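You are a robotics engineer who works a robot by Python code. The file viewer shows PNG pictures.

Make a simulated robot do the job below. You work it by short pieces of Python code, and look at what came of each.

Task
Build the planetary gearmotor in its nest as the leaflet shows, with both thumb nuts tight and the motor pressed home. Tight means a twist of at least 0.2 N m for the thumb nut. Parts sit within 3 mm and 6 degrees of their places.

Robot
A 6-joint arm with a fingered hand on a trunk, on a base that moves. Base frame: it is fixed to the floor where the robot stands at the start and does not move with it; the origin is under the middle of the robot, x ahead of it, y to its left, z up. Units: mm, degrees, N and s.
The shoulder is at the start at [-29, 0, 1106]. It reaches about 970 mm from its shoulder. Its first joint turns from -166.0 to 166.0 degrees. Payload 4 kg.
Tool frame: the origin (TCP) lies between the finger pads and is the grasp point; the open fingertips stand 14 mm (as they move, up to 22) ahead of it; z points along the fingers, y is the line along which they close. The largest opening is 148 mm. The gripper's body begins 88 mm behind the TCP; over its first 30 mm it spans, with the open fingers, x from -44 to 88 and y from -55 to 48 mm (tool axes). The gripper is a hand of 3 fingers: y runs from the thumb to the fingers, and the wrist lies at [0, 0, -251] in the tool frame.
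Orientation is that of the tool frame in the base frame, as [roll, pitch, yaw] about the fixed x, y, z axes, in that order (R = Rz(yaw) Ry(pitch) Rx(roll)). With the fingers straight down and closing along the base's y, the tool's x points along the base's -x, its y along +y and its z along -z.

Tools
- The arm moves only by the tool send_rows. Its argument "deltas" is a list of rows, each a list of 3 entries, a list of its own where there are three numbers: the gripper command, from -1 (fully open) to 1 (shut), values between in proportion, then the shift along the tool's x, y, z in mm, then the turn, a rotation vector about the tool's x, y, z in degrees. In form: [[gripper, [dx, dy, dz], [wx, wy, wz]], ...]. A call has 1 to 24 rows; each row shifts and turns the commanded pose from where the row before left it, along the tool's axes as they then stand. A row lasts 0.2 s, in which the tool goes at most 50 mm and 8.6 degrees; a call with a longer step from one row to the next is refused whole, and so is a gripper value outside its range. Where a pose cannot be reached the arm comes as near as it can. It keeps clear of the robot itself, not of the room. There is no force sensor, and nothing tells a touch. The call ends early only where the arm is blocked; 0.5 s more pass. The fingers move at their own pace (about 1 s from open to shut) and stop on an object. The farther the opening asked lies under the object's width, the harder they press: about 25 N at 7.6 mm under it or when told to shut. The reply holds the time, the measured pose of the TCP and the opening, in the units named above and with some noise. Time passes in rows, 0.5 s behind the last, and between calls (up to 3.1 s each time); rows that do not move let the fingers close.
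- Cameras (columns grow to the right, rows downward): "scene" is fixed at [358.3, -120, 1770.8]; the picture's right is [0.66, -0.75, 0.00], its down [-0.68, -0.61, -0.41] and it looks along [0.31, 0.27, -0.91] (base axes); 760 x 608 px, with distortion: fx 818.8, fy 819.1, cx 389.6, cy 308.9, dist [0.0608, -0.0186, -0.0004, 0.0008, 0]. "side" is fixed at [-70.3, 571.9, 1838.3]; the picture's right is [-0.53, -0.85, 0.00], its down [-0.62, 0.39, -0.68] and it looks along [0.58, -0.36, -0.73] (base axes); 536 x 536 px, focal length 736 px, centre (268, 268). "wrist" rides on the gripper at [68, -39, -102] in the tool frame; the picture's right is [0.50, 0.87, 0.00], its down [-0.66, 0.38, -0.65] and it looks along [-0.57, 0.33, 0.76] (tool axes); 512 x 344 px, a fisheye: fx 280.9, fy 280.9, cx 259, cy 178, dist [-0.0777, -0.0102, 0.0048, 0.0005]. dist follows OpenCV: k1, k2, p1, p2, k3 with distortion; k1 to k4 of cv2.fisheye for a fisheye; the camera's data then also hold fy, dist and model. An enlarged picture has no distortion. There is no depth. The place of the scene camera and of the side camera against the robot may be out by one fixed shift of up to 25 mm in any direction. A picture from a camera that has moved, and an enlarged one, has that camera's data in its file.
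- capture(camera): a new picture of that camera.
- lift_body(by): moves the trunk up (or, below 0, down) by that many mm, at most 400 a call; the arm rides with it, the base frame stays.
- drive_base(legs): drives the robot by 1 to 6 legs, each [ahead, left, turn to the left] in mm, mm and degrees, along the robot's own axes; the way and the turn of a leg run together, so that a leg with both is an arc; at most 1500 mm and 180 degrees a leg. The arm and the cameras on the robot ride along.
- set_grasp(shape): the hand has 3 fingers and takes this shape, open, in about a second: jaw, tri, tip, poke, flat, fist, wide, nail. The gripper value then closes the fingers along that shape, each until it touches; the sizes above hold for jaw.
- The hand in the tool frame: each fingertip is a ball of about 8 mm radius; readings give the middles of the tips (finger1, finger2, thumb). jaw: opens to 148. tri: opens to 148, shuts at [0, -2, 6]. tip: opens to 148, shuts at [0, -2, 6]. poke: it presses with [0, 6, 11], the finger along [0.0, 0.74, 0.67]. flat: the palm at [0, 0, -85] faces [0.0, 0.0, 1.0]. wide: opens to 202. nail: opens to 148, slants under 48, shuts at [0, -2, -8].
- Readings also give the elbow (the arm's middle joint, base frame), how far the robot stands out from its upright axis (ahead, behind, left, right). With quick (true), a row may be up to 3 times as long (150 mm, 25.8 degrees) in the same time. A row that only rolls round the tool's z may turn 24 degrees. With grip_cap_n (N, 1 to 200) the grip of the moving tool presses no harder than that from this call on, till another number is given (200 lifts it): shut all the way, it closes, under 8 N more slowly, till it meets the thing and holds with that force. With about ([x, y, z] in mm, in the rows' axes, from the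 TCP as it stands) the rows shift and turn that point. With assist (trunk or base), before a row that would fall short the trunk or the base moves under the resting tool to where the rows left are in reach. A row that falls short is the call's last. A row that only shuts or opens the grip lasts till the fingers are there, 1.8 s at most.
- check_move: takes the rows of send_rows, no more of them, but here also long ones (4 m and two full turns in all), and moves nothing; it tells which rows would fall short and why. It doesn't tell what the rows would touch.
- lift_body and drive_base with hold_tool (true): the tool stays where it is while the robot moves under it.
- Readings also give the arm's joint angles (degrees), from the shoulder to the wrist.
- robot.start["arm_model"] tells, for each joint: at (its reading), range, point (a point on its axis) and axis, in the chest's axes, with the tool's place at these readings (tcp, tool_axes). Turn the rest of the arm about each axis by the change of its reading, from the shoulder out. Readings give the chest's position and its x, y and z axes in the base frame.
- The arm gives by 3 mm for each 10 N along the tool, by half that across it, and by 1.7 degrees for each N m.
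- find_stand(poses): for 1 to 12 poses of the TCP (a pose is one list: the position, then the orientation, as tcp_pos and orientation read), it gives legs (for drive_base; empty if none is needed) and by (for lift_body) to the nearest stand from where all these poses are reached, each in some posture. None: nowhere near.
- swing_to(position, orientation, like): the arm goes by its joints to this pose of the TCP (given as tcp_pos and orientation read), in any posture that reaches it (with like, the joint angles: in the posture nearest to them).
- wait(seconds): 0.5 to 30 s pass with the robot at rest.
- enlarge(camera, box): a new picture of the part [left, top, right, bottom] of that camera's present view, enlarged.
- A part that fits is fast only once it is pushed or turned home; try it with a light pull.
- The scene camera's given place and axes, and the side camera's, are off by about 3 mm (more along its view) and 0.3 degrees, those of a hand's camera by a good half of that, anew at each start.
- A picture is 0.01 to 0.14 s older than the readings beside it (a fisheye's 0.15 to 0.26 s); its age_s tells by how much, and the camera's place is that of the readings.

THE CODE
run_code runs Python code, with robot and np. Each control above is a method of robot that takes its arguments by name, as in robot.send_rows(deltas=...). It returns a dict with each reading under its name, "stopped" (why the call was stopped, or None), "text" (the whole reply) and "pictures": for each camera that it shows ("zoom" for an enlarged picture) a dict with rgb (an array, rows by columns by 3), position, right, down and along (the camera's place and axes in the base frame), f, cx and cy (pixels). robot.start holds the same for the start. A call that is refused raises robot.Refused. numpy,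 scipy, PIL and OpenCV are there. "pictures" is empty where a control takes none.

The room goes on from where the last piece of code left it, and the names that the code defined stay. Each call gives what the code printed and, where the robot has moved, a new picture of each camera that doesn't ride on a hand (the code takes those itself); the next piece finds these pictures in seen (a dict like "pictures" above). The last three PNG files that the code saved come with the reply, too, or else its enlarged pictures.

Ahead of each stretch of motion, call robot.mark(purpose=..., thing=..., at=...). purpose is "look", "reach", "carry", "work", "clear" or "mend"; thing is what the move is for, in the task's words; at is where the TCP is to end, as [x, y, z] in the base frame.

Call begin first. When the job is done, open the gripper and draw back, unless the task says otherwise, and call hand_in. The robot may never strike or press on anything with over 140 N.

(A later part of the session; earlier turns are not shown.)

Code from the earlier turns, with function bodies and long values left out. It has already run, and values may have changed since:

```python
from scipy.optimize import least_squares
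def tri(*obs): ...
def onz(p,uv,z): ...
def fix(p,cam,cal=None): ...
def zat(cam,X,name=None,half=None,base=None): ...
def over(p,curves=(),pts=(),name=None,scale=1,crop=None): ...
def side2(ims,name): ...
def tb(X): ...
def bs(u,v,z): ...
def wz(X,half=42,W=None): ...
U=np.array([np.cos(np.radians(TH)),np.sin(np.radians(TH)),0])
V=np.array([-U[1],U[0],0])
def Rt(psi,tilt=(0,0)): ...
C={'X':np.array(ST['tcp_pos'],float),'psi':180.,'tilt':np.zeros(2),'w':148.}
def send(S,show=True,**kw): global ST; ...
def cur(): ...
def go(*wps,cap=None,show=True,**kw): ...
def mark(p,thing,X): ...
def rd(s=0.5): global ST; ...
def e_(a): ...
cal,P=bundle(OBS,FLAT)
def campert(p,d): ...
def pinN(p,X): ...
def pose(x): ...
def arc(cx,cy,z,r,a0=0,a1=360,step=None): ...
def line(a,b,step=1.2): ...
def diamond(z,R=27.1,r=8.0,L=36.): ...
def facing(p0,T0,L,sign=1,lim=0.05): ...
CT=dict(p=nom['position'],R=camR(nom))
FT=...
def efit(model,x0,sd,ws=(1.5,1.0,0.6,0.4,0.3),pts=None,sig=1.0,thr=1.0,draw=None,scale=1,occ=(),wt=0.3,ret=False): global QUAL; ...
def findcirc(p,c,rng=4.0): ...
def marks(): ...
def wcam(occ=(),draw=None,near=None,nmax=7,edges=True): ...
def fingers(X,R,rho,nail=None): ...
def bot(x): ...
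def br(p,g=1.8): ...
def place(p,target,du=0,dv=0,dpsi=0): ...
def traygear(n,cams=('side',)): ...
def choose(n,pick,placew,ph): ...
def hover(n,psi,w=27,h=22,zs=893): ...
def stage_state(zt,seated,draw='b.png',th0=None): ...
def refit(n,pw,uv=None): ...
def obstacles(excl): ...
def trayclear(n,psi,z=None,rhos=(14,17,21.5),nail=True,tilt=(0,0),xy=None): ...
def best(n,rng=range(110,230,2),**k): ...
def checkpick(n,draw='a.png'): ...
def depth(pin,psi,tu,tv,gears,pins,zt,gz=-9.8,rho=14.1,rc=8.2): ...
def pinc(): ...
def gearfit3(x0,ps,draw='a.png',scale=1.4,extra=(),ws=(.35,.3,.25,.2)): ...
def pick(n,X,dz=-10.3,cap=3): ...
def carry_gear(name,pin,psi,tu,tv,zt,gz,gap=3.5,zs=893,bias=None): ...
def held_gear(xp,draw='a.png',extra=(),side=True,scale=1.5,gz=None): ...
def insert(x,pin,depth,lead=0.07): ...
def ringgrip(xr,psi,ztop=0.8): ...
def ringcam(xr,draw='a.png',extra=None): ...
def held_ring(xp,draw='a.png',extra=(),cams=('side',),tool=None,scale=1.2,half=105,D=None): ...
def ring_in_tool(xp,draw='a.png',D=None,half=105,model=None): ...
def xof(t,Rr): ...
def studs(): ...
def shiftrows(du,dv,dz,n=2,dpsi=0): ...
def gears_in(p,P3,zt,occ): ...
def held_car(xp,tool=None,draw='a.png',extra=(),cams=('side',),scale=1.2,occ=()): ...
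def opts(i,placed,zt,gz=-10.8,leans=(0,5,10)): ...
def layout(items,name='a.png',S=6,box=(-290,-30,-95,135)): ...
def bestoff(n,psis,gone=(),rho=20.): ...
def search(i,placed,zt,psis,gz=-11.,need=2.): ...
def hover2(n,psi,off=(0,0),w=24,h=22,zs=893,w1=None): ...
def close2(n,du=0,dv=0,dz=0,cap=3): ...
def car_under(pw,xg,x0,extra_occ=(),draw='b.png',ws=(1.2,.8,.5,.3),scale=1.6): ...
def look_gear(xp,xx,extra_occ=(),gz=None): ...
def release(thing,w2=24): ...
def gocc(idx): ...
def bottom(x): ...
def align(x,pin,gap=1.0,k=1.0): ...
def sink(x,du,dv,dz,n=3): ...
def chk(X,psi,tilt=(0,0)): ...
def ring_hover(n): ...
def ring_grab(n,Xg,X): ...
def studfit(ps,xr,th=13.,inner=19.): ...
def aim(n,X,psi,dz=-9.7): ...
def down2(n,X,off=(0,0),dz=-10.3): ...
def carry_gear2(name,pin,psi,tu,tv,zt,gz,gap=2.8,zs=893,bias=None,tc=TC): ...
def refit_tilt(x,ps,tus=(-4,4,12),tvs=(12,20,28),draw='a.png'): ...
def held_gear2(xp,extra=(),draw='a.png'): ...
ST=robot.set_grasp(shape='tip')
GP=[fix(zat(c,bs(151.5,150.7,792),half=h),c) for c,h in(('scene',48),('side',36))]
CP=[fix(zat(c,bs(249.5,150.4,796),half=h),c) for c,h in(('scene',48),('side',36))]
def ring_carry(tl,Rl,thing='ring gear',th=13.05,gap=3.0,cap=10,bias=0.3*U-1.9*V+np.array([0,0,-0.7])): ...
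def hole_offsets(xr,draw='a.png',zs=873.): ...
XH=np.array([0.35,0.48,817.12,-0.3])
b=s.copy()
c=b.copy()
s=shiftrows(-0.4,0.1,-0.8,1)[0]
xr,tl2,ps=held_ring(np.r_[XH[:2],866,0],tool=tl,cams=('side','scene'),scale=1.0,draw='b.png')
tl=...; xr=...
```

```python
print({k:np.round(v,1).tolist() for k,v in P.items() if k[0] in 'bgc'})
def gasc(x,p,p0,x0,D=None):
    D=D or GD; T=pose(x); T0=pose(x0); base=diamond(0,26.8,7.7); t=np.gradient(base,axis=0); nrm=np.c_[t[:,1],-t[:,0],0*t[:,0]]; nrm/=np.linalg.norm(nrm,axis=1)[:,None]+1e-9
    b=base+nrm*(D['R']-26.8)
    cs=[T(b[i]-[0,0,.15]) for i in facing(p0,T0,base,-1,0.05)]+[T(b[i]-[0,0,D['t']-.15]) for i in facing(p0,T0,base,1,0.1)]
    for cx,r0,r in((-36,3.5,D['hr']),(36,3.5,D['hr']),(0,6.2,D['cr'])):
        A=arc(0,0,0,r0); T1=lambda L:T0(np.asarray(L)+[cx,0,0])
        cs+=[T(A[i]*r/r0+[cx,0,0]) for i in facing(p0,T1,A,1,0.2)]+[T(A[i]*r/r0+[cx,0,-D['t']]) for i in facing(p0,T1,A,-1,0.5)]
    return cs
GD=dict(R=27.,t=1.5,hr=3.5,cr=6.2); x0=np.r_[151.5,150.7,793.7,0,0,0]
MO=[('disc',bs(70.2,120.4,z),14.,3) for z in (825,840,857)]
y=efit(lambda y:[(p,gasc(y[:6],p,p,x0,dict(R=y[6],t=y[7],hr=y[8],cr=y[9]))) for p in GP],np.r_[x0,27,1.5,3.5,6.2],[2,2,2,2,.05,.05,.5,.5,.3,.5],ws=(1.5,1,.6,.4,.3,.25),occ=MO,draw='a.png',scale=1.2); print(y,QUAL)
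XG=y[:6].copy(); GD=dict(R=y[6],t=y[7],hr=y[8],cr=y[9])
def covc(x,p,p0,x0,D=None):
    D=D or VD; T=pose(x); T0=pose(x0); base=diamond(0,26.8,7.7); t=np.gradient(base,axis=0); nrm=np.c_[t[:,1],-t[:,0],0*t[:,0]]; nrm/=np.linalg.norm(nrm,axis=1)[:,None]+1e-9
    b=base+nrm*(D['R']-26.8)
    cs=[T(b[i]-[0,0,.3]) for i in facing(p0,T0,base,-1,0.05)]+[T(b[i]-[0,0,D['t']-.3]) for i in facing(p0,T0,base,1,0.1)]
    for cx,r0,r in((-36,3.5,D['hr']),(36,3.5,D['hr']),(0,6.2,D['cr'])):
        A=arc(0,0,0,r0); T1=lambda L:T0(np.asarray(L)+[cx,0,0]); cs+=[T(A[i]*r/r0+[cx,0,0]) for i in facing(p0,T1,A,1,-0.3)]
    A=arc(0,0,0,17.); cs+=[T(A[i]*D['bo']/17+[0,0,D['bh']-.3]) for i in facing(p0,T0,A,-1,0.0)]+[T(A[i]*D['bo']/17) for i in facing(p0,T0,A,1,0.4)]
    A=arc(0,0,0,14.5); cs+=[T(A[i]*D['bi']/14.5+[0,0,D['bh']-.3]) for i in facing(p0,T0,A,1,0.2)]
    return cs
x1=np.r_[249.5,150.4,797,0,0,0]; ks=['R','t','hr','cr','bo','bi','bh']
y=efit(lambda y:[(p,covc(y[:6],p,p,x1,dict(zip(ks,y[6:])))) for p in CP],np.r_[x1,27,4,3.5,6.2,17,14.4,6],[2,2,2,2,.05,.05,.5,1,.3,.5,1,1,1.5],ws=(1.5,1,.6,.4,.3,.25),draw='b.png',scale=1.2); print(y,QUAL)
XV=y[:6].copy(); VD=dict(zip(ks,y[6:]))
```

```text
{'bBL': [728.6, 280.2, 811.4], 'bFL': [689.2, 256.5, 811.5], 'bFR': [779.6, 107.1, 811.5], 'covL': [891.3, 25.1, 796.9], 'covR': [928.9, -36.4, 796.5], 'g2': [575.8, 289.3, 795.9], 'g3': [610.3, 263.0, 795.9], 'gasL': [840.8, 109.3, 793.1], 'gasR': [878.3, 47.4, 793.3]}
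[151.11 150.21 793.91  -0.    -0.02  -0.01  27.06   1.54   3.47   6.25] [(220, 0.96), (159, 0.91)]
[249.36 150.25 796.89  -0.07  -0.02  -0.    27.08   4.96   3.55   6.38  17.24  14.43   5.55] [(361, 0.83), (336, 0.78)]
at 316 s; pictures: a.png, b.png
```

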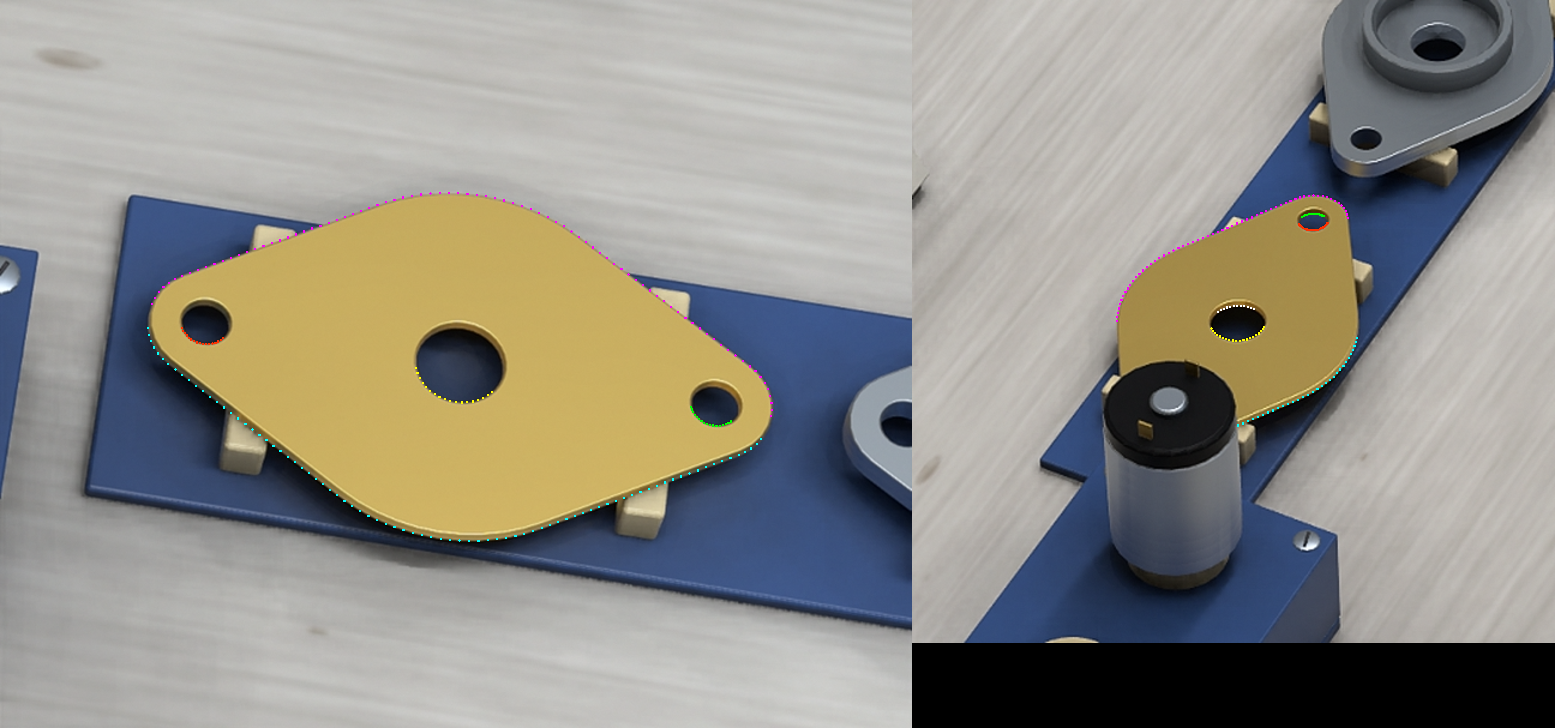

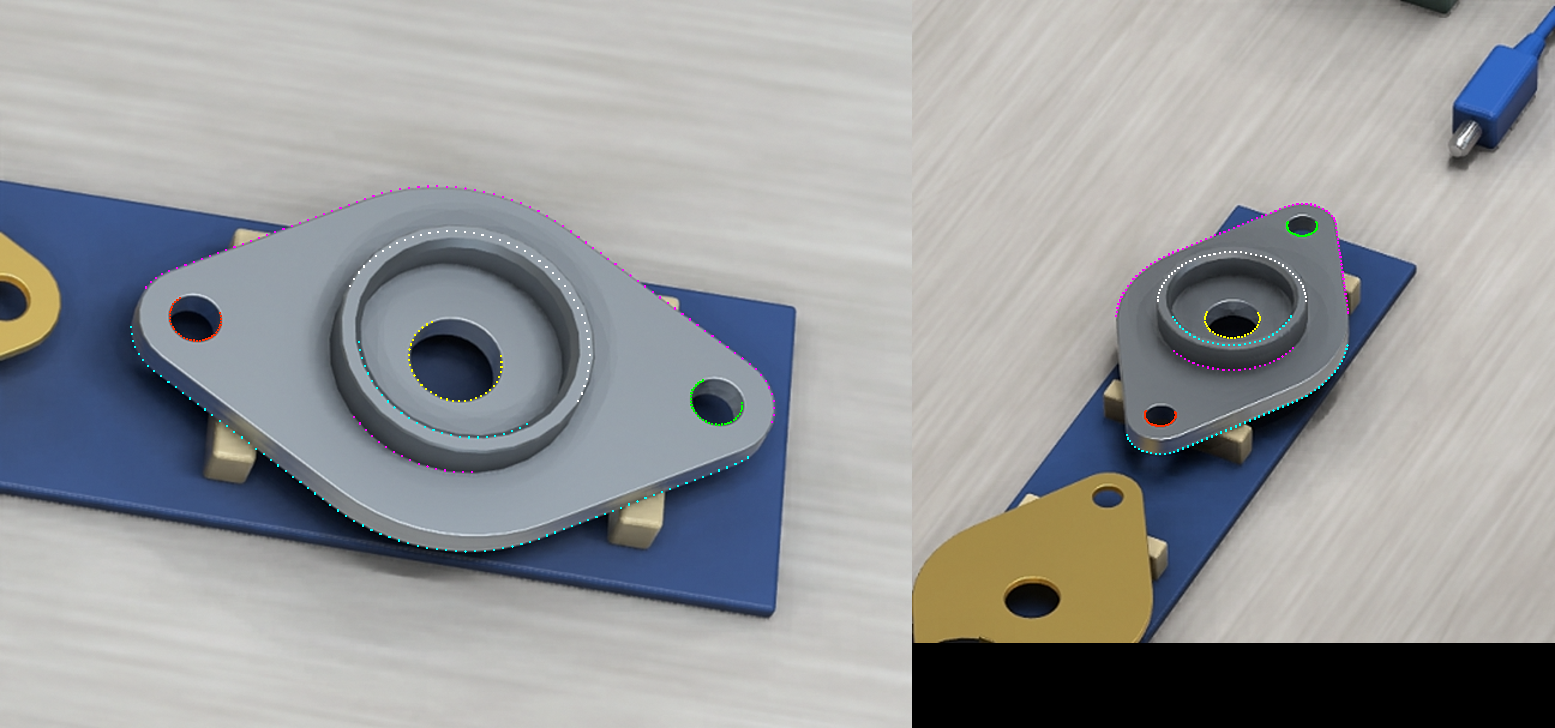

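```python
import os
from PIL import Image
a=robot.capture(camera='scene')['pictures']['scene']; b=robot.capture(camera='side')['pictures']['side']
Image.fromarray(a['rgb']).resize((1520,1216),Image.LANCZOS).save('a.png'); Image.fromarray(b['rgb']).resize((1072,1072),Image.LANCZOS).save('b.png')
print(robot.start['text'][:1500])
```

```text
time: 0.0
tcp_pos: [344.9, -221.0, 1034.7]
orientation: [180.0, 0.0, 179.9]
width: 147.8
shape: jaw
fingertips: [[70.9, 41.3, 6.4], [-70.5, 40.7, 6.3], [-0.3, -82.0, 6.5]]
joint angles: [32.8, 7.8, 0.0, 110.9, 5.7, 54.2, -125.8]
elbow: [96.8, -49.7, 1457.7]
trunk travel left (down, up): [-257.0, 60.0]
robot x, y, heading: [0.2, 0.7, 0.0]
stands out: [429.0, 289.0, 338.0, 313.0]
chest position: [-58.6, 0.6, 1110.2]
chest axes: [[0.9889, 0.0, -0.1487], [0.0, 1.0, 0.0], [0.1487, 0.0, 0.9889]]
at 316 s; pictures: a.png, b.png
```

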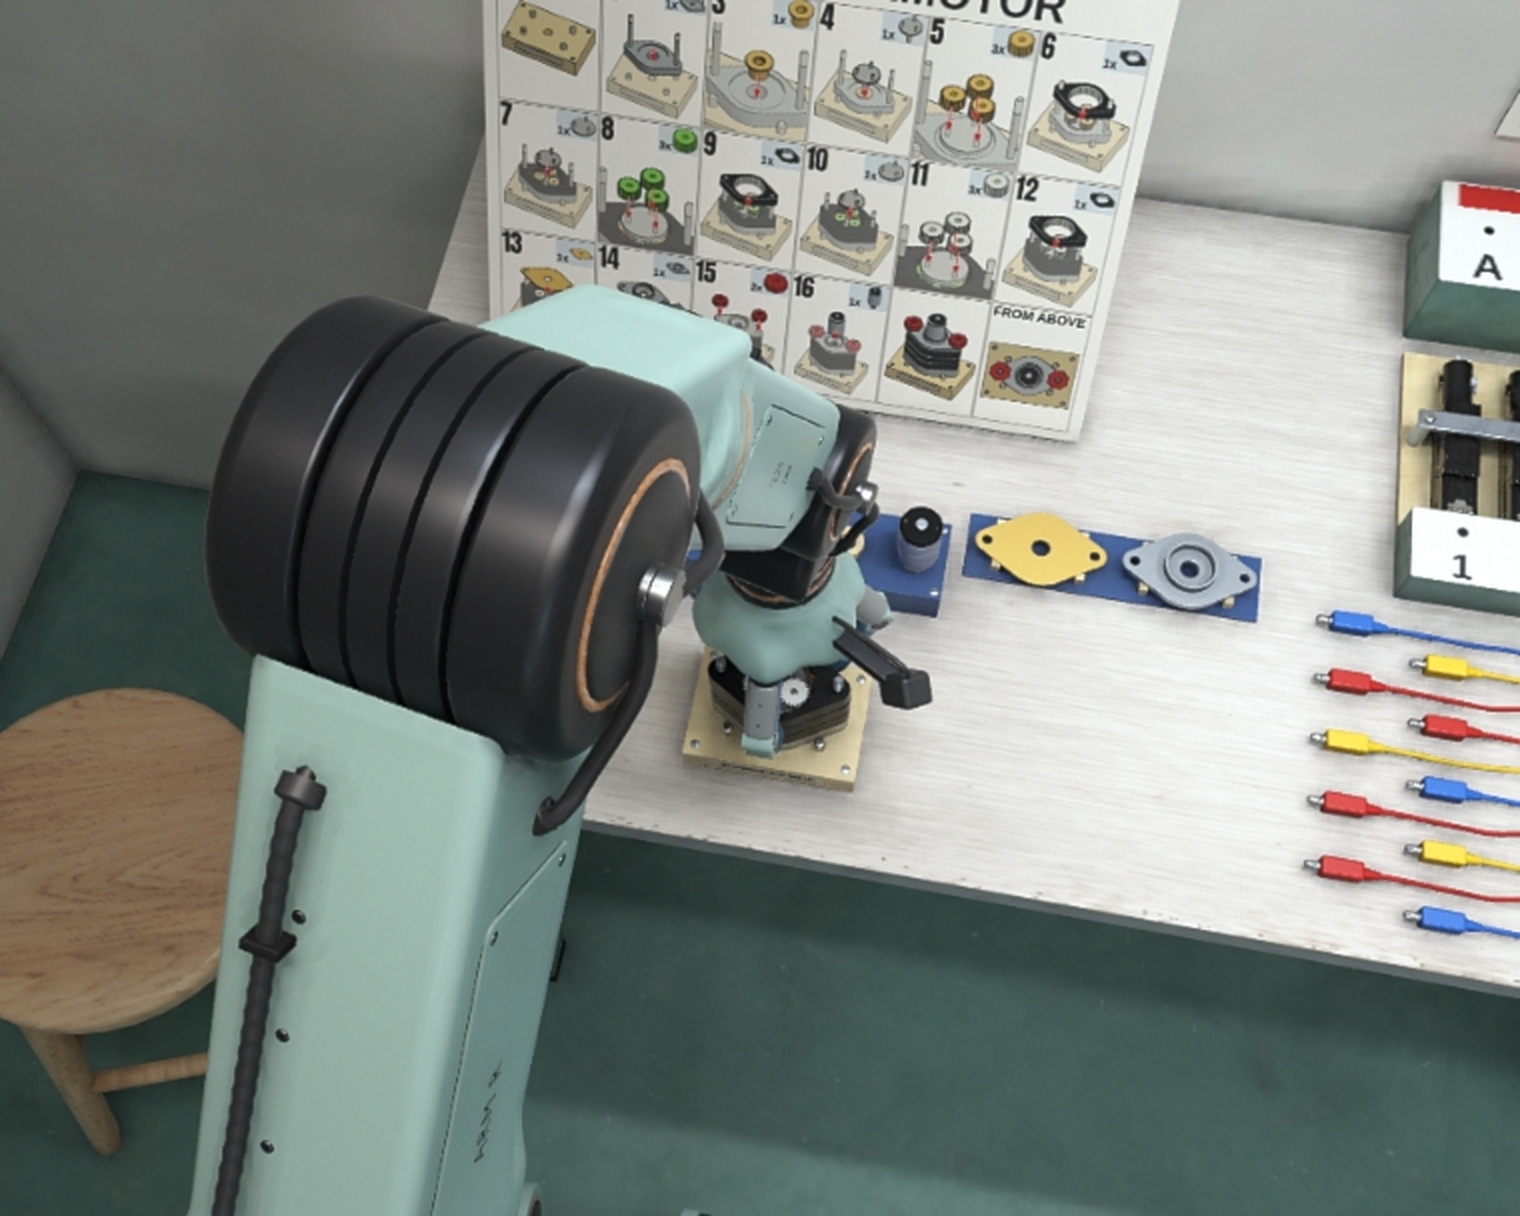

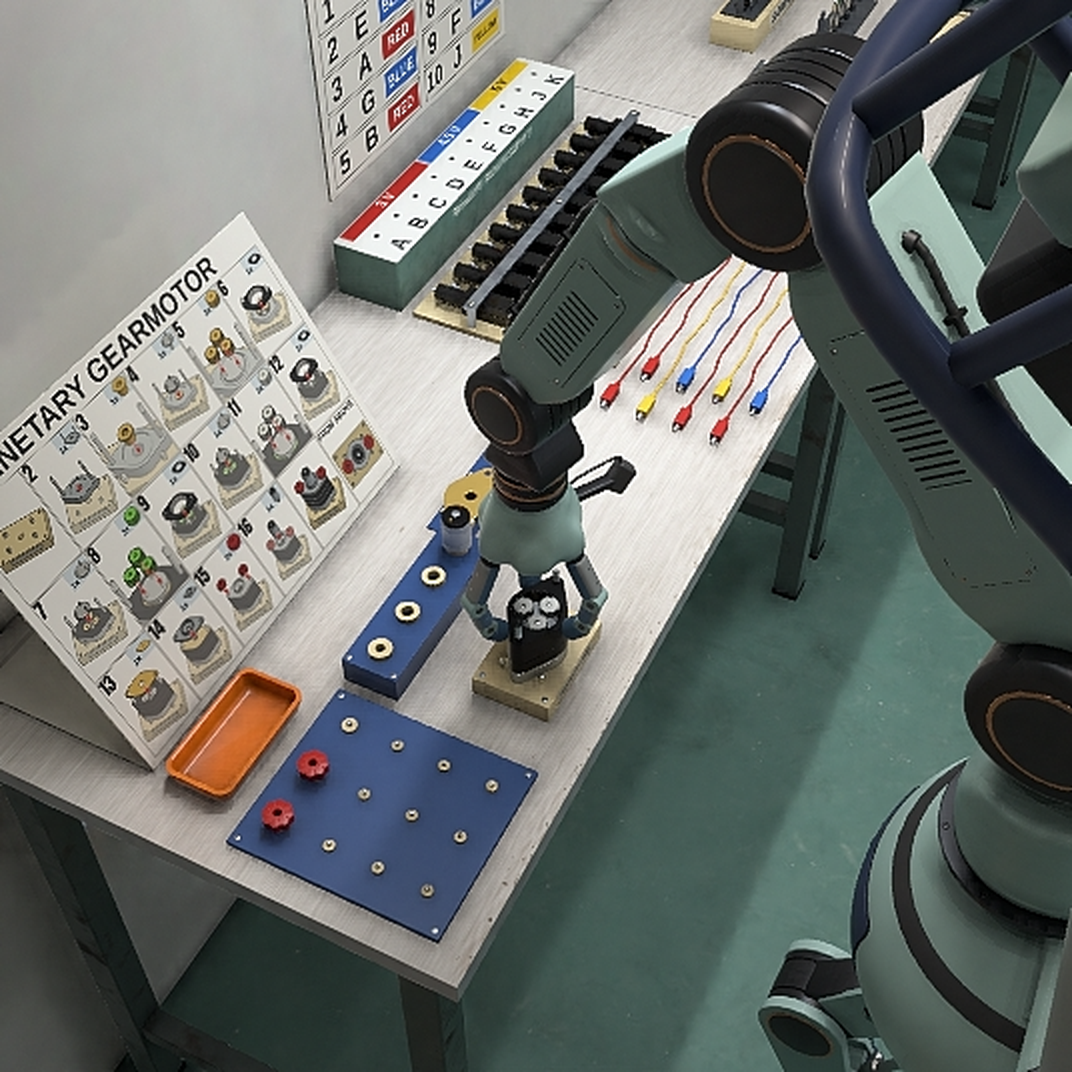

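```python
z1=robot.enlarge(camera='side',box=[50,262,150,372])['pictures']['zoom']; z2=robot.enlarge(camera='scene',box=[390,128,545,222])['pictures']['zoom']
Image.fromarray(z1['rgb']).resize((z1['rgb'].shape[1]*2,z1['rgb'].shape[0]*2),Image.LANCZOS).save('a.png'); Image.fromarray(z2['rgb']).resize((z2['rgb'].shape[1]*2,z2['rgb'].shape[0]*2),Image.LANCZOS).save('b.png')
print(FT, CT, P['bFL'],tb(P['bFR']),tb(P['bBL']))
```

```text
{'rho': [5, 13.3, 27, 36, 54, 82], 't': array([[ 18. , -17. ,  42. , -40. ],
       [ 25.4, -17. ,  47.6, -42. ],
       [ 37.1, -16.4,  56.2, -44.5],
       [ 43.8, -17. ,  60.5, -46. ],
       [ 57.5, -18.4,  67.2, -50. ],
       [ 78.3, -18.2,  66. , -50. ]]), 'f': array([[ 25. , -10. ,  42. , -40. ],
       [ 32.5, -11.6,  47. , -42.5],
       [ 42.3, -11.6,  54. , -44.3],
       [ 51.4, -13.3,  59.2, -46.8],
       [ 64.9, -16. ,  66.3, -50.5],
       [ 78.3, -18.2,  66. , -50. ]])} {'p': array([  63.61,  -39.7 , -101.65]), 'R': array([[ 0.5 ,  0.87, -0.  ],
       [-0.66,  0.38, -0.65],
       [-0.56,  0.33,  0.76]])} [689.18 256.46 811.45] [ 85.22  97.31 811.45] [-89.24 143.36 811.44]
at 316 s; pictures: a.png, b.png
```

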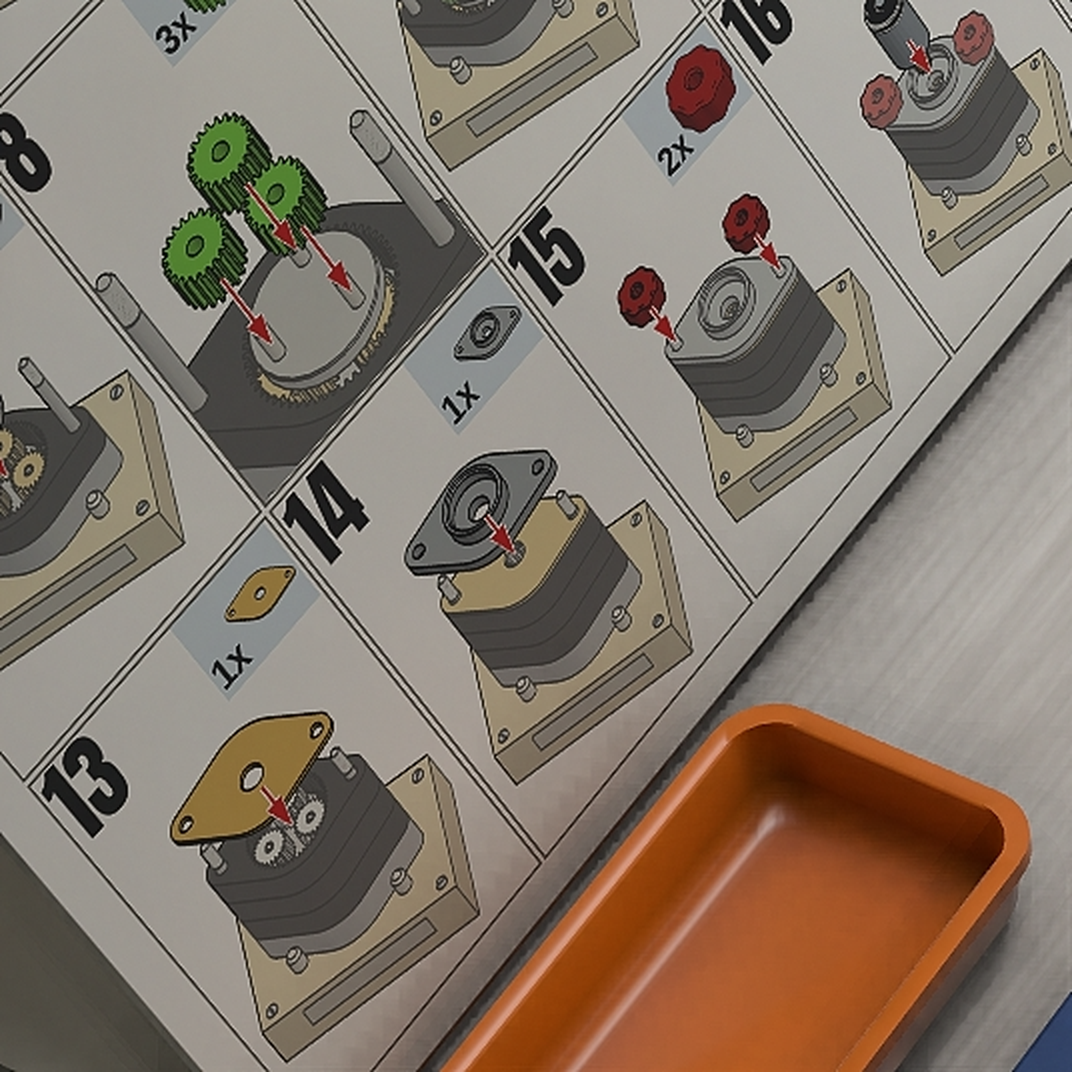

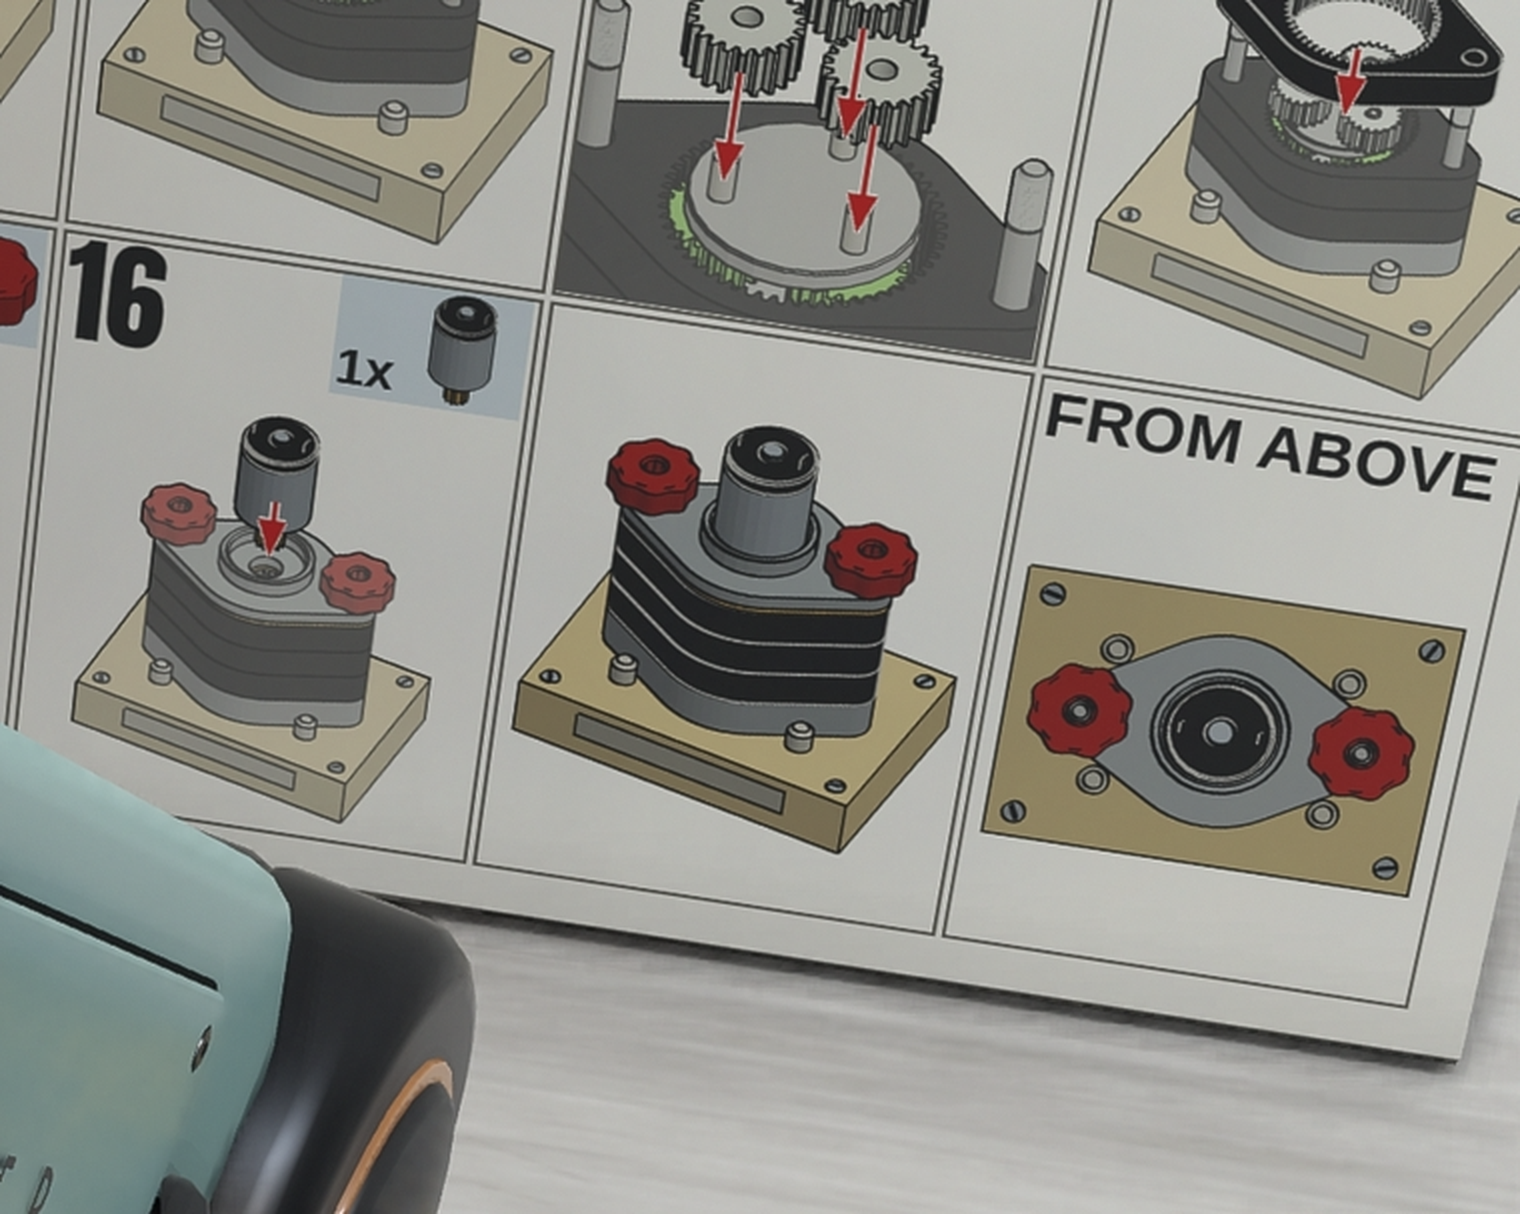

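```python
p=fix(zat('scene',bs(95,135,805),half=45),'scene'); print(p['rgb'].shape)
def box3(u0,u1,v0,v1,z): return np.vstack([line(bs(u0,v0,z),bs(u1,v0,z)),line(bs(u1,v0,z),bs(u1,v1,z)),line(bs(u1,v1,z),bs(u0,v1,z)),line(bs(u0,v1,z),bs(u0,v0,z))])
cs=[box3(-89,85.2,97.3,143.4,811.4),box3(151.1-30.75,151.1-25.25,131,169,792.2),box3(101.5,300,125,175,784),pose([70.2,120.4,857])(arc(0,0,0,13.8)),pose([70.2,120.4,817])(arc(0,0,0,13.8)),pose(XG)(diamond(0,27.06,7.96))]
over(p,cs,scale=2,name='a.png'); over(p,[],scale=2,name='b.png'); PB=p
```

```text
(607, 760, 3)
at 316 s; pictures: a.png, b.png
```

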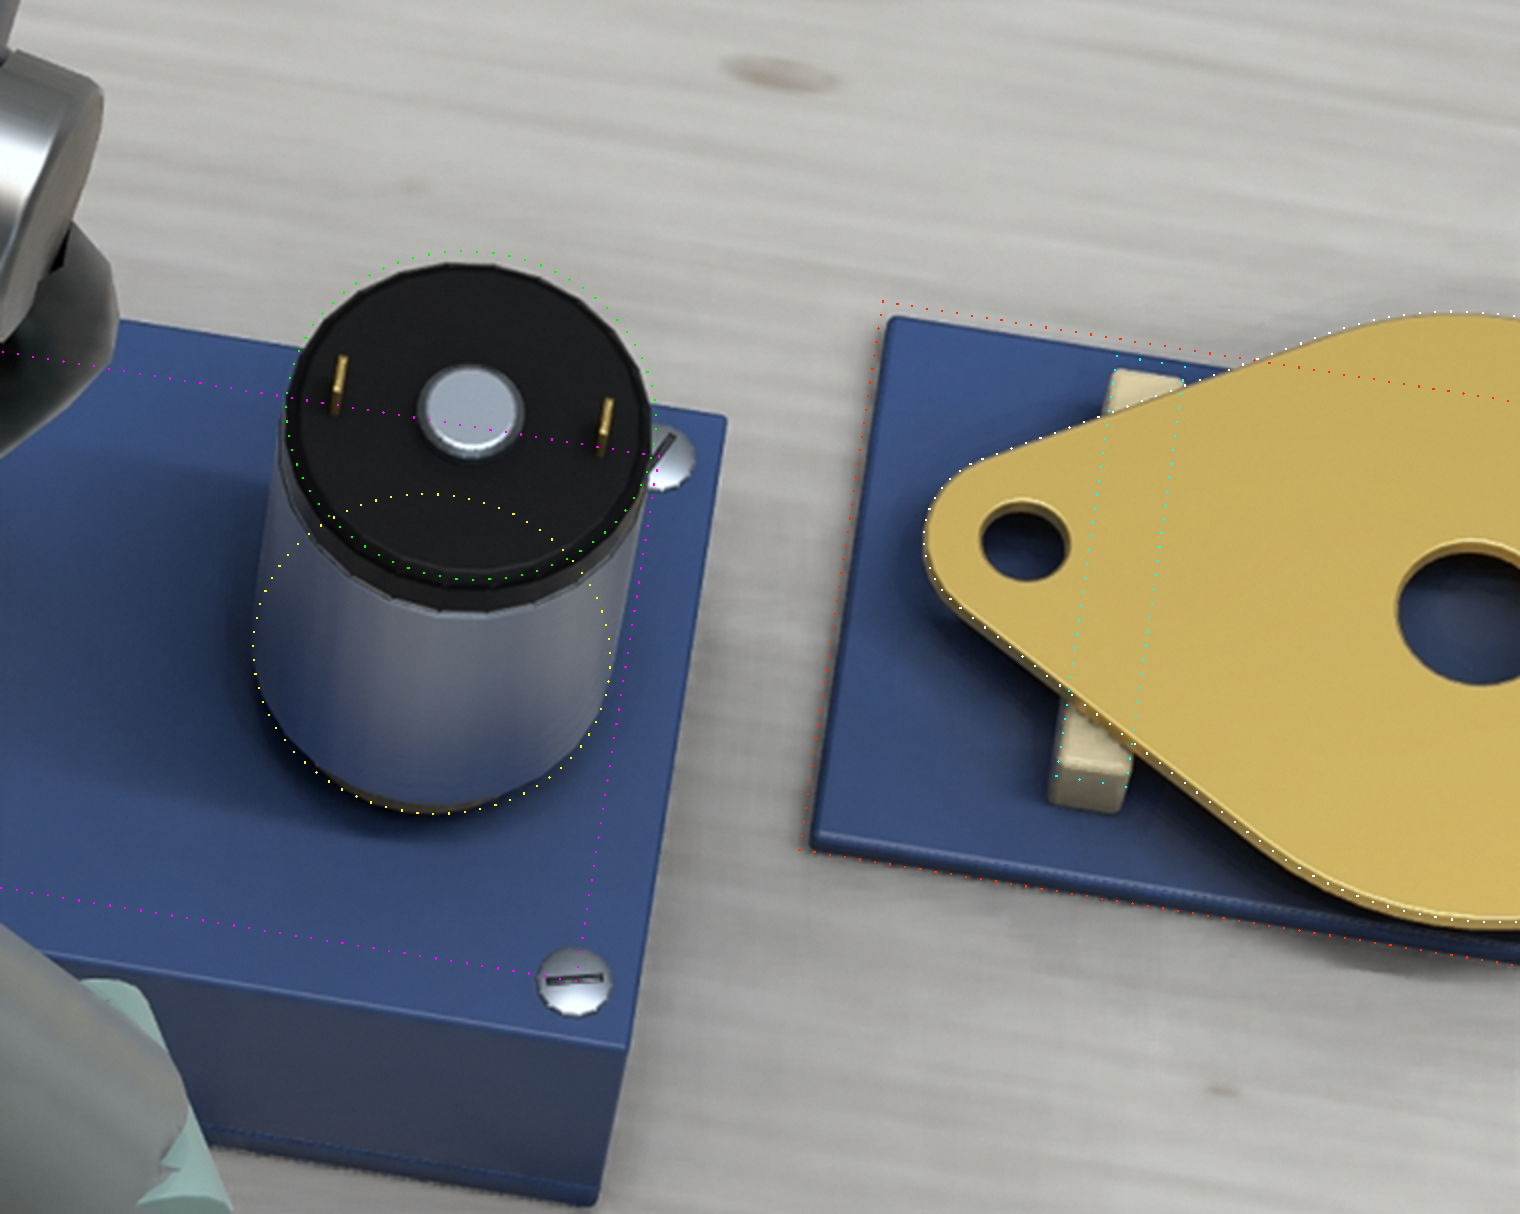

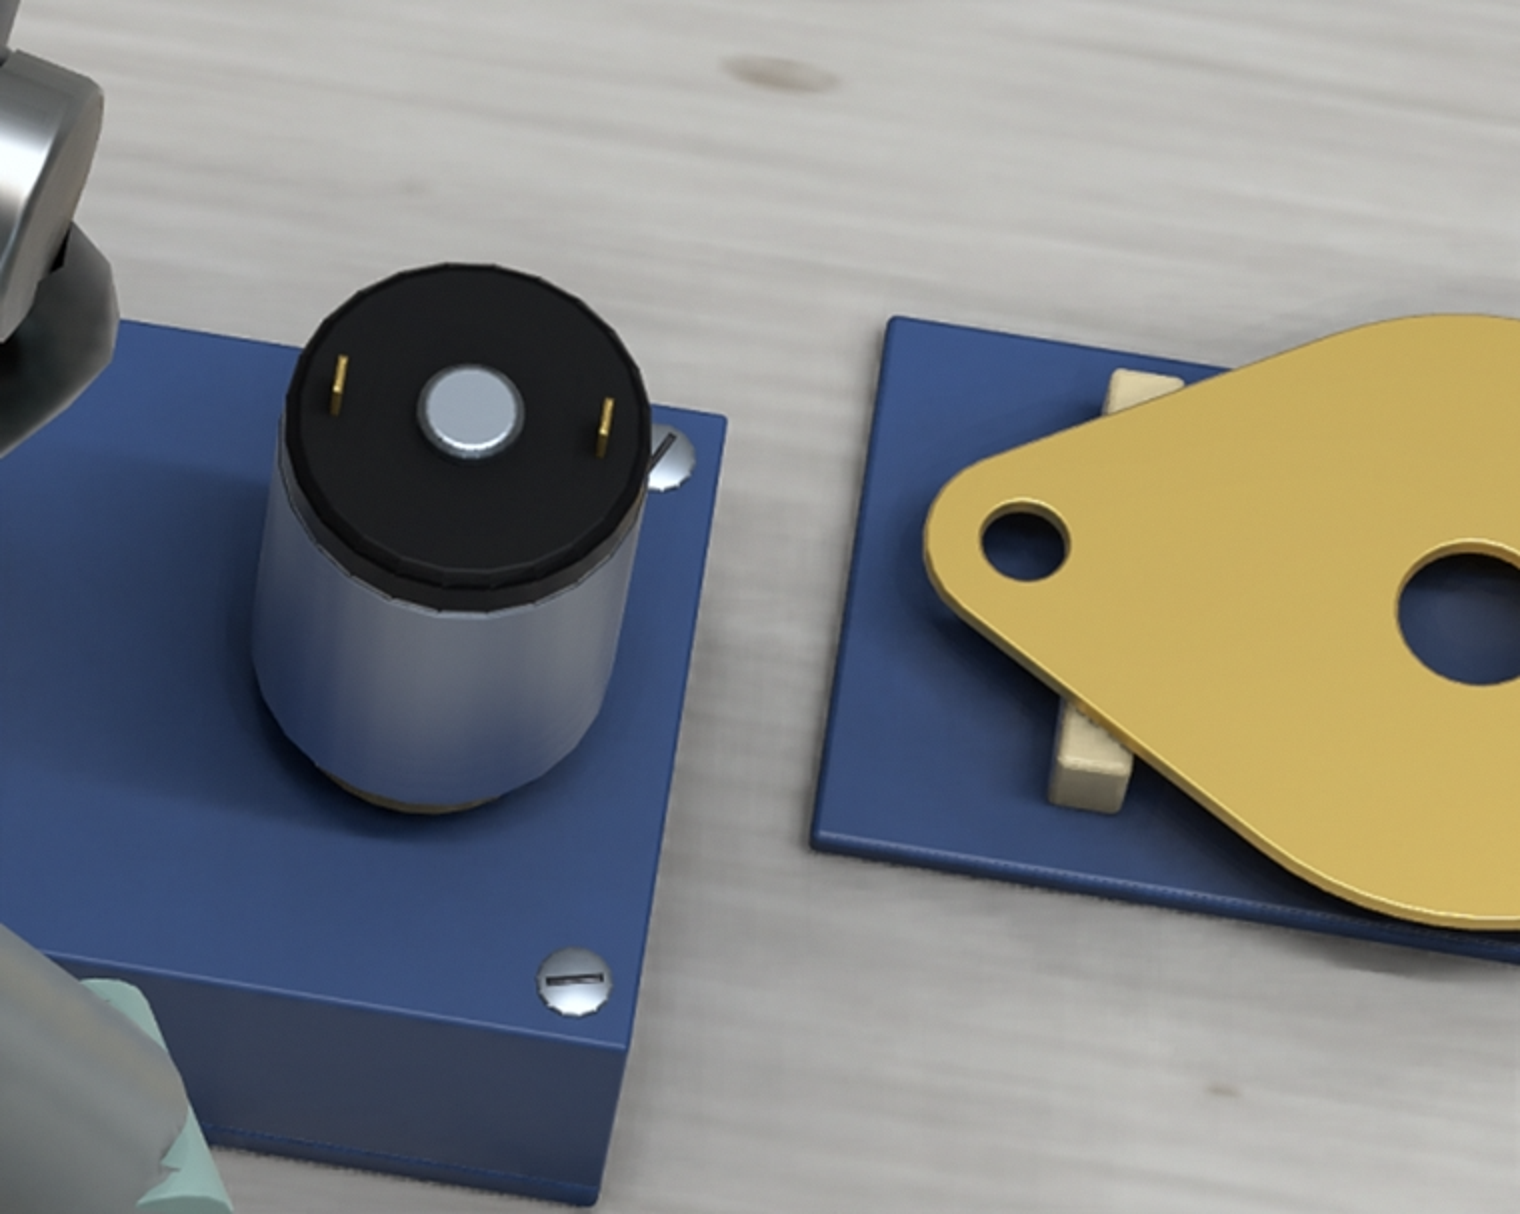

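```python
for uv in [(727,417),(628,1047),(893,317),(812,830)]:
    print(tb(onz(PB,np.array(uv)/2-0.25,811 if uv[0]<750 else 784)))
for uv in [(1113,369),(1185,380),(1057,757),(1130,768)]: print('rail',tb(onz(PB,np.array(uv)/2-0.25,792.3)))
def boxd(Pt,u0,u1,v0,v1,z1):
    d=np.c_[np.maximum.reduce([u0-Pt[:,0],Pt[:,0]-u1,0*Pt[:,0]]),np.maximum.reduce([v0-Pt[:,1],Pt[:,1]-v1,0*Pt[:,0]]),np.maximum(Pt[:,2]-z1,0)]; return np.linalg.norm(d,axis=1)
def cyld(Pt,u,v,r,z1): return np.hypot(np.maximum(np.hypot(Pt[:,0]-u,Pt[:,1]-v)-r,0),np.maximum(Pt[:,2]-z1,0))
from scipy.spatial import cKDTree
def outl(xr,R=27.06,r=7.96):
    A=tb(pose(xr)(diamond(0,R,r)))[:,:2]; A=np.vstack([A,A[:1]]); return np.vstack([np.linspace(A[i],A[i+1],6) for i in range(len(A)-1)])
def fingpts(X,psi,rho,tilt=(0,0)):
    caps=fingers(X,Rt(psi,tilt),rho,False); out=[]
    for k,a in enumerate((30,150,-90)):
        T=X+Rt(psi,tilt)@(rho*e_(a)+[0,0,4.9]); pts=[tb(T)[None]];rs=[[8.]]
        for j,(a_,b_,r_) in enumerate(caps[3*k:3*k+3]):
            pts.append(tb(np.linspace(a_,b_,12))); rs.append(np.linspace(8.6,r_,12) if j==0 else [r_]*12)
        out.append((np.vstack(pts),np.concatenate(rs)))
    return out
TC=cKDTree(outl(XV))
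def gclear(X,psi,rho,tilt=(0,0)):
    F=fingpts(X,psi,rho,tilt); Pt=np.vstack([f[0] for f in F]); r=np.concatenate([f[1] for f in F])
    rail=min((boxd(Pt,XG[0]+s*28-2.75,XG[0]+s*28+2.75,132,168.3,792.3)-r).min() for s in(1,-1))
    blk=(boxd(Pt,-94,90.2,92.3,148.4,811.3)-r).min(); mot=(cyld(Pt,70.2,120.4,13.8,860)-r).min()
    cov=(np.hypot(TC.query(Pt[:,:2])[0],np.maximum(Pt[:,2]-797,0))-r).min()
    return np.array([rail,blk,mot,cov])
TG=cKDTree(outl(XG)); AG=outl(XG)
def grip3(T,A,psi,y0):
    dirs=[np.array([np.cos(np.radians(psi+a)),np.sin(np.radians(psi+a))]) for a in(-60,60,180)]
    s=least_squares(lambda y:[T.query(y[:2]+y[2]*d)[0]-8 for d in dirs],y0,diff_step=1e-3); y=s.x
    fa=[];cp=[]
    for d in dirs:
        b=y[:2]+y[2]*d; n=b-A[T.query(b)[1]]; fa.append(np.degrees(np.arctan2(d[0]*n[1]-d[1]*n[0],d@n))); cp.append(b)
    return y,np.array(fa),np.array(cp),s.cost
for psi in range(90,211,5):
    y,fa,cp,c=grip3(TG,AG,psi,np.r_[XG[:2],39.]); X=bs(y[0],y[1],793.15+4.6)
    print(psi,'off',y[:2]-XG[:2],'rho %.1f'%y[2],'fric',np.round(fa),'clr',np.round(gclear(X,psi,y[2]),1),'open',np.round(gclear(X,psi,y[2]+4),1),'%.2f'%c)
```

```text
[ 89.98 148.05 811.  ]
[ 89.94  92.72 811.  ]
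[102.5  173.79 784.  ]
[102.24 126.95 784.  ]
rail [120.18 167.75 792.3 ]
rail [125.98 167.79 792.3 ]
rail [120.17 132.63 792.3 ]
rail [125.97 132.7  792.3 ]
90 off [-0.    2.36] rho 37.4 fric [ 28. -28.  -0.] clr [-4.5 23.7 43.5 17. ] open [-0.8 24.  43.5 16.6] 0.00
95 off [-2.89  2.37] rho 37.6 fric [ 23. -33.  -4.] clr [-2.1 18.  37.3 22.8] open [ 0.1 18.3 37.3 22.5] 0.00
100 off [-5.83  2.37] rho 38.0 fric [ 19. -37.  -8.] clr [ 0.9 12.5 31.1 28.8] open [ 3.3 13.  31.1 28.6] 0.00
105 off [-8.73  2.34] rho 38.7 fric [ 13. -36. -13.] clr [ 5.4  7.5 25.  34.8] open [ 6.9  8.  24.9 34.8] 0.00
110 off [ 5.17 -0.18] rho 32.8 fric [  7. 132.   8.] clr [-7.4 10.7 24.6 26.6] open [-7.4  7.9 23.7 27. ] 0.00
115 off [ 2.42 -0.08] rho 33.9 fric [  3. 126.   3.] clr [-7.2  5.1 18.4 32.2] open [-3.4  2.  17.4 32.7] 0.00
120 off [-0.56 -0.  ] rho 35.3 fric [   1. -126.   -1.] clr [-2.8 -0.6 12.  38. ] open [ 1.2 -3.7 11.  38.6] 0.00
125 off [2.42 0.08] rho 33.9 fric [  -3. -126.   -3.] clr [-7.2  3.9 10.9 32.2] open [-3.4  0.3  9.4 32.5] 0.00
130 off [5.17 0.18] rho 32.8 fric [  -8. -132.   -7.] clr [-7.4  8.  10.9 26.8] open [-7.4  4.5  9.  26.9] 0.00
135 off [-8.73 -2.34] rho 38.7 fric [ 13.  36. -13.] clr [ 5.3 -9.8 -6.5 35.5] open [  6.8 -10.2  -7.9  35.1] 0.00
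140 off [-5.83 -2.37] rho 38.0 fric [  8.  37. -19.] clr [ 0.8 -5.  -4.8 29.8] open [ 3.2 -7.8 -6.4 29.2] 0.00
145 off [-2.89 -2.37] rho 37.6 fric [  4.  33. -23.] clr [-2.3 -0.  -0.9 24.1] open [ 0.  -2.7 -2.4 23.3] 0.00
150 off [ 0.   -2.36] rho 37.4 fric [ -0.  28. -28.] clr [-4.6  5.1  4.5 18.6] open [-0.9  2.5  3.2 17.6] 0.00
155 off [ 2.89 -2.37] rho 37.6 fric [ -4.  23. -33.] clr [-2.3 10.3 10.7 13.2] open [ 0.   7.9  9.6 12. ] 0.00
160 off [ 5.83 -2.37] rho 38.0 fric [ -8.  19. -37.] clr [ 0.8 15.8 17.5  7.8] open [ 3.2 13.5 16.6  6.4] 0.00
165 off [ 8.73 -2.34] rho 38.7 fric [-13.  13. -36.] clr [ 5.3 21.5 24.6  2.4] open [ 6.8 19.4 23.9  0.8] 0.00
170 off [-5.17  0.18] rho 32.8 fric [  8.   7. 132.] clr [-7.4 14.4 16.5 14.7] open [-7.4 11.9 15.8 11.9] 0.00
175 off [-2.42  0.08] rho 33.9 fric [  3.   3. 126.] clr [-7.2 19.8 23.7 10.6] open [-3.4 17.8 23.3  7.5] 0.00
180 off [0.56 0.  ] rho 35.3 fric [  -1.    1. -126.] clr [-2.8 25.7 31.4  6.4] open [ 1.2 24.1 31.2  3.2] 0.00
185 off [-2.42 -0.08] rho 33.9 fric [  -3.   -3. -126.] clr [-7.2 27.3 33.8 10.5] open [-3.4 25.8 33.8  7.5] 0.00
190 off [-5.17 -0.18] rho 32.8 fric [  -7.   -8. -132.] clr [-7.4 28.9 36.2 14.7] open [-7.4 27.6 36.2 11.9] 0.00
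195 off [8.73 2.34] rho 38.7 fric [-13.  13.  36.] clr [ 5.4 42.3 53.5  2.3] open [ 6.9 42.7 53.5  0.7] 0.00
200 off [5.83 2.37] rho 38.0 fric [-19.   8.  37.] clr [ 0.9 35.9 55.2  7.7] open [ 3.3 36.3 55.2  6.3] 0.00
205 off [2.89 2.37] rho 37.6 fric [-23.   4.  33.] clr [-2.1 29.7 49.6 13.1] open [ 0.1 30.  49.7 11.9] 0.00
210 off [-0.    2.36] rho 37.4 fric [-28.  -0.  28.] clr [-4.5 23.7 43.5 18.5] open [-0.8 24.  43.5 17.5] 0.00
at 316 s; pictures: none, as the robot has not moved
```

```python
def gclear(X,psi,rho,tilt=(0,0)):
    F=fingpts(X,psi,rho,tilt); Pt=np.vstack([f[0] for f in F]); r=np.concatenate([f[1] for f in F])
    rail=min((boxd(Pt,XG[0]+s*28-2.9,XG[0]+s*28+2.9,132.6,167.8,792.3)-r).min() for s in(1,-1))
    blk=(boxd(Pt,-94,90.1,92.5,148.2,811.)-r).min(); mot=(cyld(Pt,70.2,120.4,13.8,860)-r).min()
    cov=(np.hypot(TC.query(Pt[:,:2])[0],np.maximum(Pt[:,2]-797,0))-r).min()
    return np.array([rail,blk,mot,cov])
for psi in list(range(104,121,2))+list(range(-16,1,2))+list(range(224,241,2)):
    y,fa,cp,c=grip3(TG,AG,psi,np.r_[XG[0]-12,XG[1]+1,39.5]); X=bs(y[0],y[1],793.15+4.6)
    print(psi,'off',y[:2]-XG[:2],'rho %.1f'%y[2],'fric',np.round(fa),'clr',np.round(gclear(X,psi,y[2]),1),'open',np.round(gclear(X,psi,y[2]+4),1),'%.2f'%c)
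# look at the real finger shapes against my capsule model
p=fix(zat('side',C['X']+[0,0,25],half=50),'side'); t=np.array(ST['fingertips']); print(t)
over(p,[],scale=2,name='a.png')
p=fix(zat('scene',C['X']+[0,0,15],half=70),'scene'); over(p,[],scale=2,name='b.png')
```

```text
104 off [-8.2   2.36] rho 38.5 fric [ 13. -38. -13.] clr [ 4.8  8.7 26.2 33.6] open [ 6.6  9.2 26.2 33.6] 0.00
106 off [-9.19  2.29] rho 38.8 fric [ 13. -33. -14.] clr [ 6.6  6.8 23.7 35.9] open [ 8.2  7.3 23.7 35.9] 0.00
108 off [-10.03   2.13] rho 39.0 fric [ 14. -27. -14.] clr [ 8.3  4.8 21.2 38. ] open [ 9.7  5.3 21.2 38.1] 0.00
110 off [-10.75   1.9 ] rho 39.2 fric [ 15. -21. -15.] clr [ 9.9  2.8 18.7 40. ] open [11.2  3.3 18.6 40.2] 0.00
112 off [-11.34   1.59] rho 39.4 fric [ 16. -18. -16.] clr [11.4  0.7 16.2 41.9] open [12.6  1.1 16.1 42.1] 0.00
114 off [-11.8    1.24] rho 39.4 fric [ 16. -14. -17.] clr [12.1 -1.5 13.6 43.7] open [14.  -1.1 13.5 43.9] 0.00
116 off [-12.12   0.85] rho 39.5 fric [ 16. -11. -18.] clr [12.6 -3.7 11.1 45.3] open [15.2 -3.5 10.8 45.6] 0.00
118 off [-12.31   0.43] rho 39.6 fric [ 18.  -6. -19.] clr [12.9 -6.   8.5 46.7] open [16.4 -5.8  8.2 47.1] 0.00
120 off [-12.38  -0.  ] rho 39.6 fric [ 18.  -1. -18.] clr [13.  -8.3  6.  48. ] open [17.  -8.2  5.7 48.4] 0.00
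-16 off [-8.2   2.36] rho 38.5 fric [-13.  13. -38.] clr [ 4.8  9.2 26.2 33.6] open [ 6.6  8.7 26.2 33.6] 0.00
-14 off [-9.19  2.29] rho 38.8 fric [-14.  13. -33.] clr [ 6.6  7.  23.7 35.9] open [ 8.2  6.7 23.7 35.9] 0.00
-12 off [-10.03   2.13] rho 39.0 fric [-14.  14. -27.] clr [ 8.3  5.  21.2 38. ] open [ 9.7  4.6 21.2 38.1] 0.00
-10 off [-10.75   1.9 ] rho 39.2 fric [-15.  15. -21.] clr [ 9.9  2.9 18.7 40. ] open [11.2  2.5 18.6 40.2] 0.00
-8 off [-11.34   1.59] rho 39.4 fric [-16.  16. -18.] clr [11.4  0.9 16.1 41.9] open [12.6  0.4 16.  42.1] 0.00
-6 off [-11.8    1.24] rho 39.4 fric [-17.  16. -14.] clr [12.1 -1.1 13.5 43.7] open [14.  -1.7 13.4 43.9] 0.00
-4 off [-12.12   0.85] rho 39.5 fric [-18.  16. -11.] clr [12.6 -3.1 10.9 45.3] open [15.2 -3.8 10.7 45.6] 0.00
-2 off [-12.31   0.43] rho 39.6 fric [-19.  18.  -6.] clr [12.9 -4.9  8.3 46.7] open [16.4 -5.9  8.1 47.1] 0.00
0 off [-12.38  -0.  ] rho 39.6 fric [-18.  18.  -1.] clr [13.  -6.3  5.8 48.1] open [17.  -7.9  5.5 48.6] 0.00
224 off [-8.2   2.36] rho 38.5 fric [-38. -13.  13.] clr [ 4.8  8.7 26.2 34.3] open [ 6.6  9.2 26.2 33.9] 0.00
226 off [-9.19  2.29] rho 38.8 fric [-33. -14.  13.] clr [ 6.6  6.8 23.7 36.4] open [ 8.2  7.3 23.7 36.1] 0.00
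228 off [-10.03   2.13] rho 39.0 fric [-27. -14.  14.] clr [ 8.3  4.8 21.2 38.4] open [ 9.7  5.3 21.2 38.2] 0.00
230 off [-10.75   1.9 ] rho 39.2 fric [-21. -15.  15.] clr [ 9.9  2.8 18.7 40.3] open [11.2  3.3 18.6 40.2] 0.00
232 off [-11.34   1.59] rho 39.4 fric [-18. -16.  16.] clr [11.3  0.7 16.2 42. ] open [12.6  1.1 16.1 42.1] 0.00
234 off [-11.8    1.24] rho 39.4 fric [-14. -17.  16.] clr [12.1 -1.5 13.6 43.7] open [14.  -1.1 13.5 43.8] 0.00
236 off [-12.12   0.85] rho 39.5 fric [-11. -18.  16.] clr [12.6 -3.7 11.1 45.2] open [15.2 -3.5 10.8 45.4] 0.00
238 off [-12.31   0.43] rho 39.6 fric [ -6. -19.  18.] clr [12.9 -6.   8.5 46.6] open [16.4 -5.8  8.2 46.9] 0.00
240 off [-12.38  -0.  ] rho 39.6 fric [ -1. -18.  18.] clr [13.  -8.3  6.  47.9] open [17.  -8.2  5.7 48.3] 0.00
[[ 32.4  17.8   5.4]
 [-27.1  16.6   4.9]
 [  0.  -32.3   6.4]]
at 316 s; pictures: a.png, b.png
```

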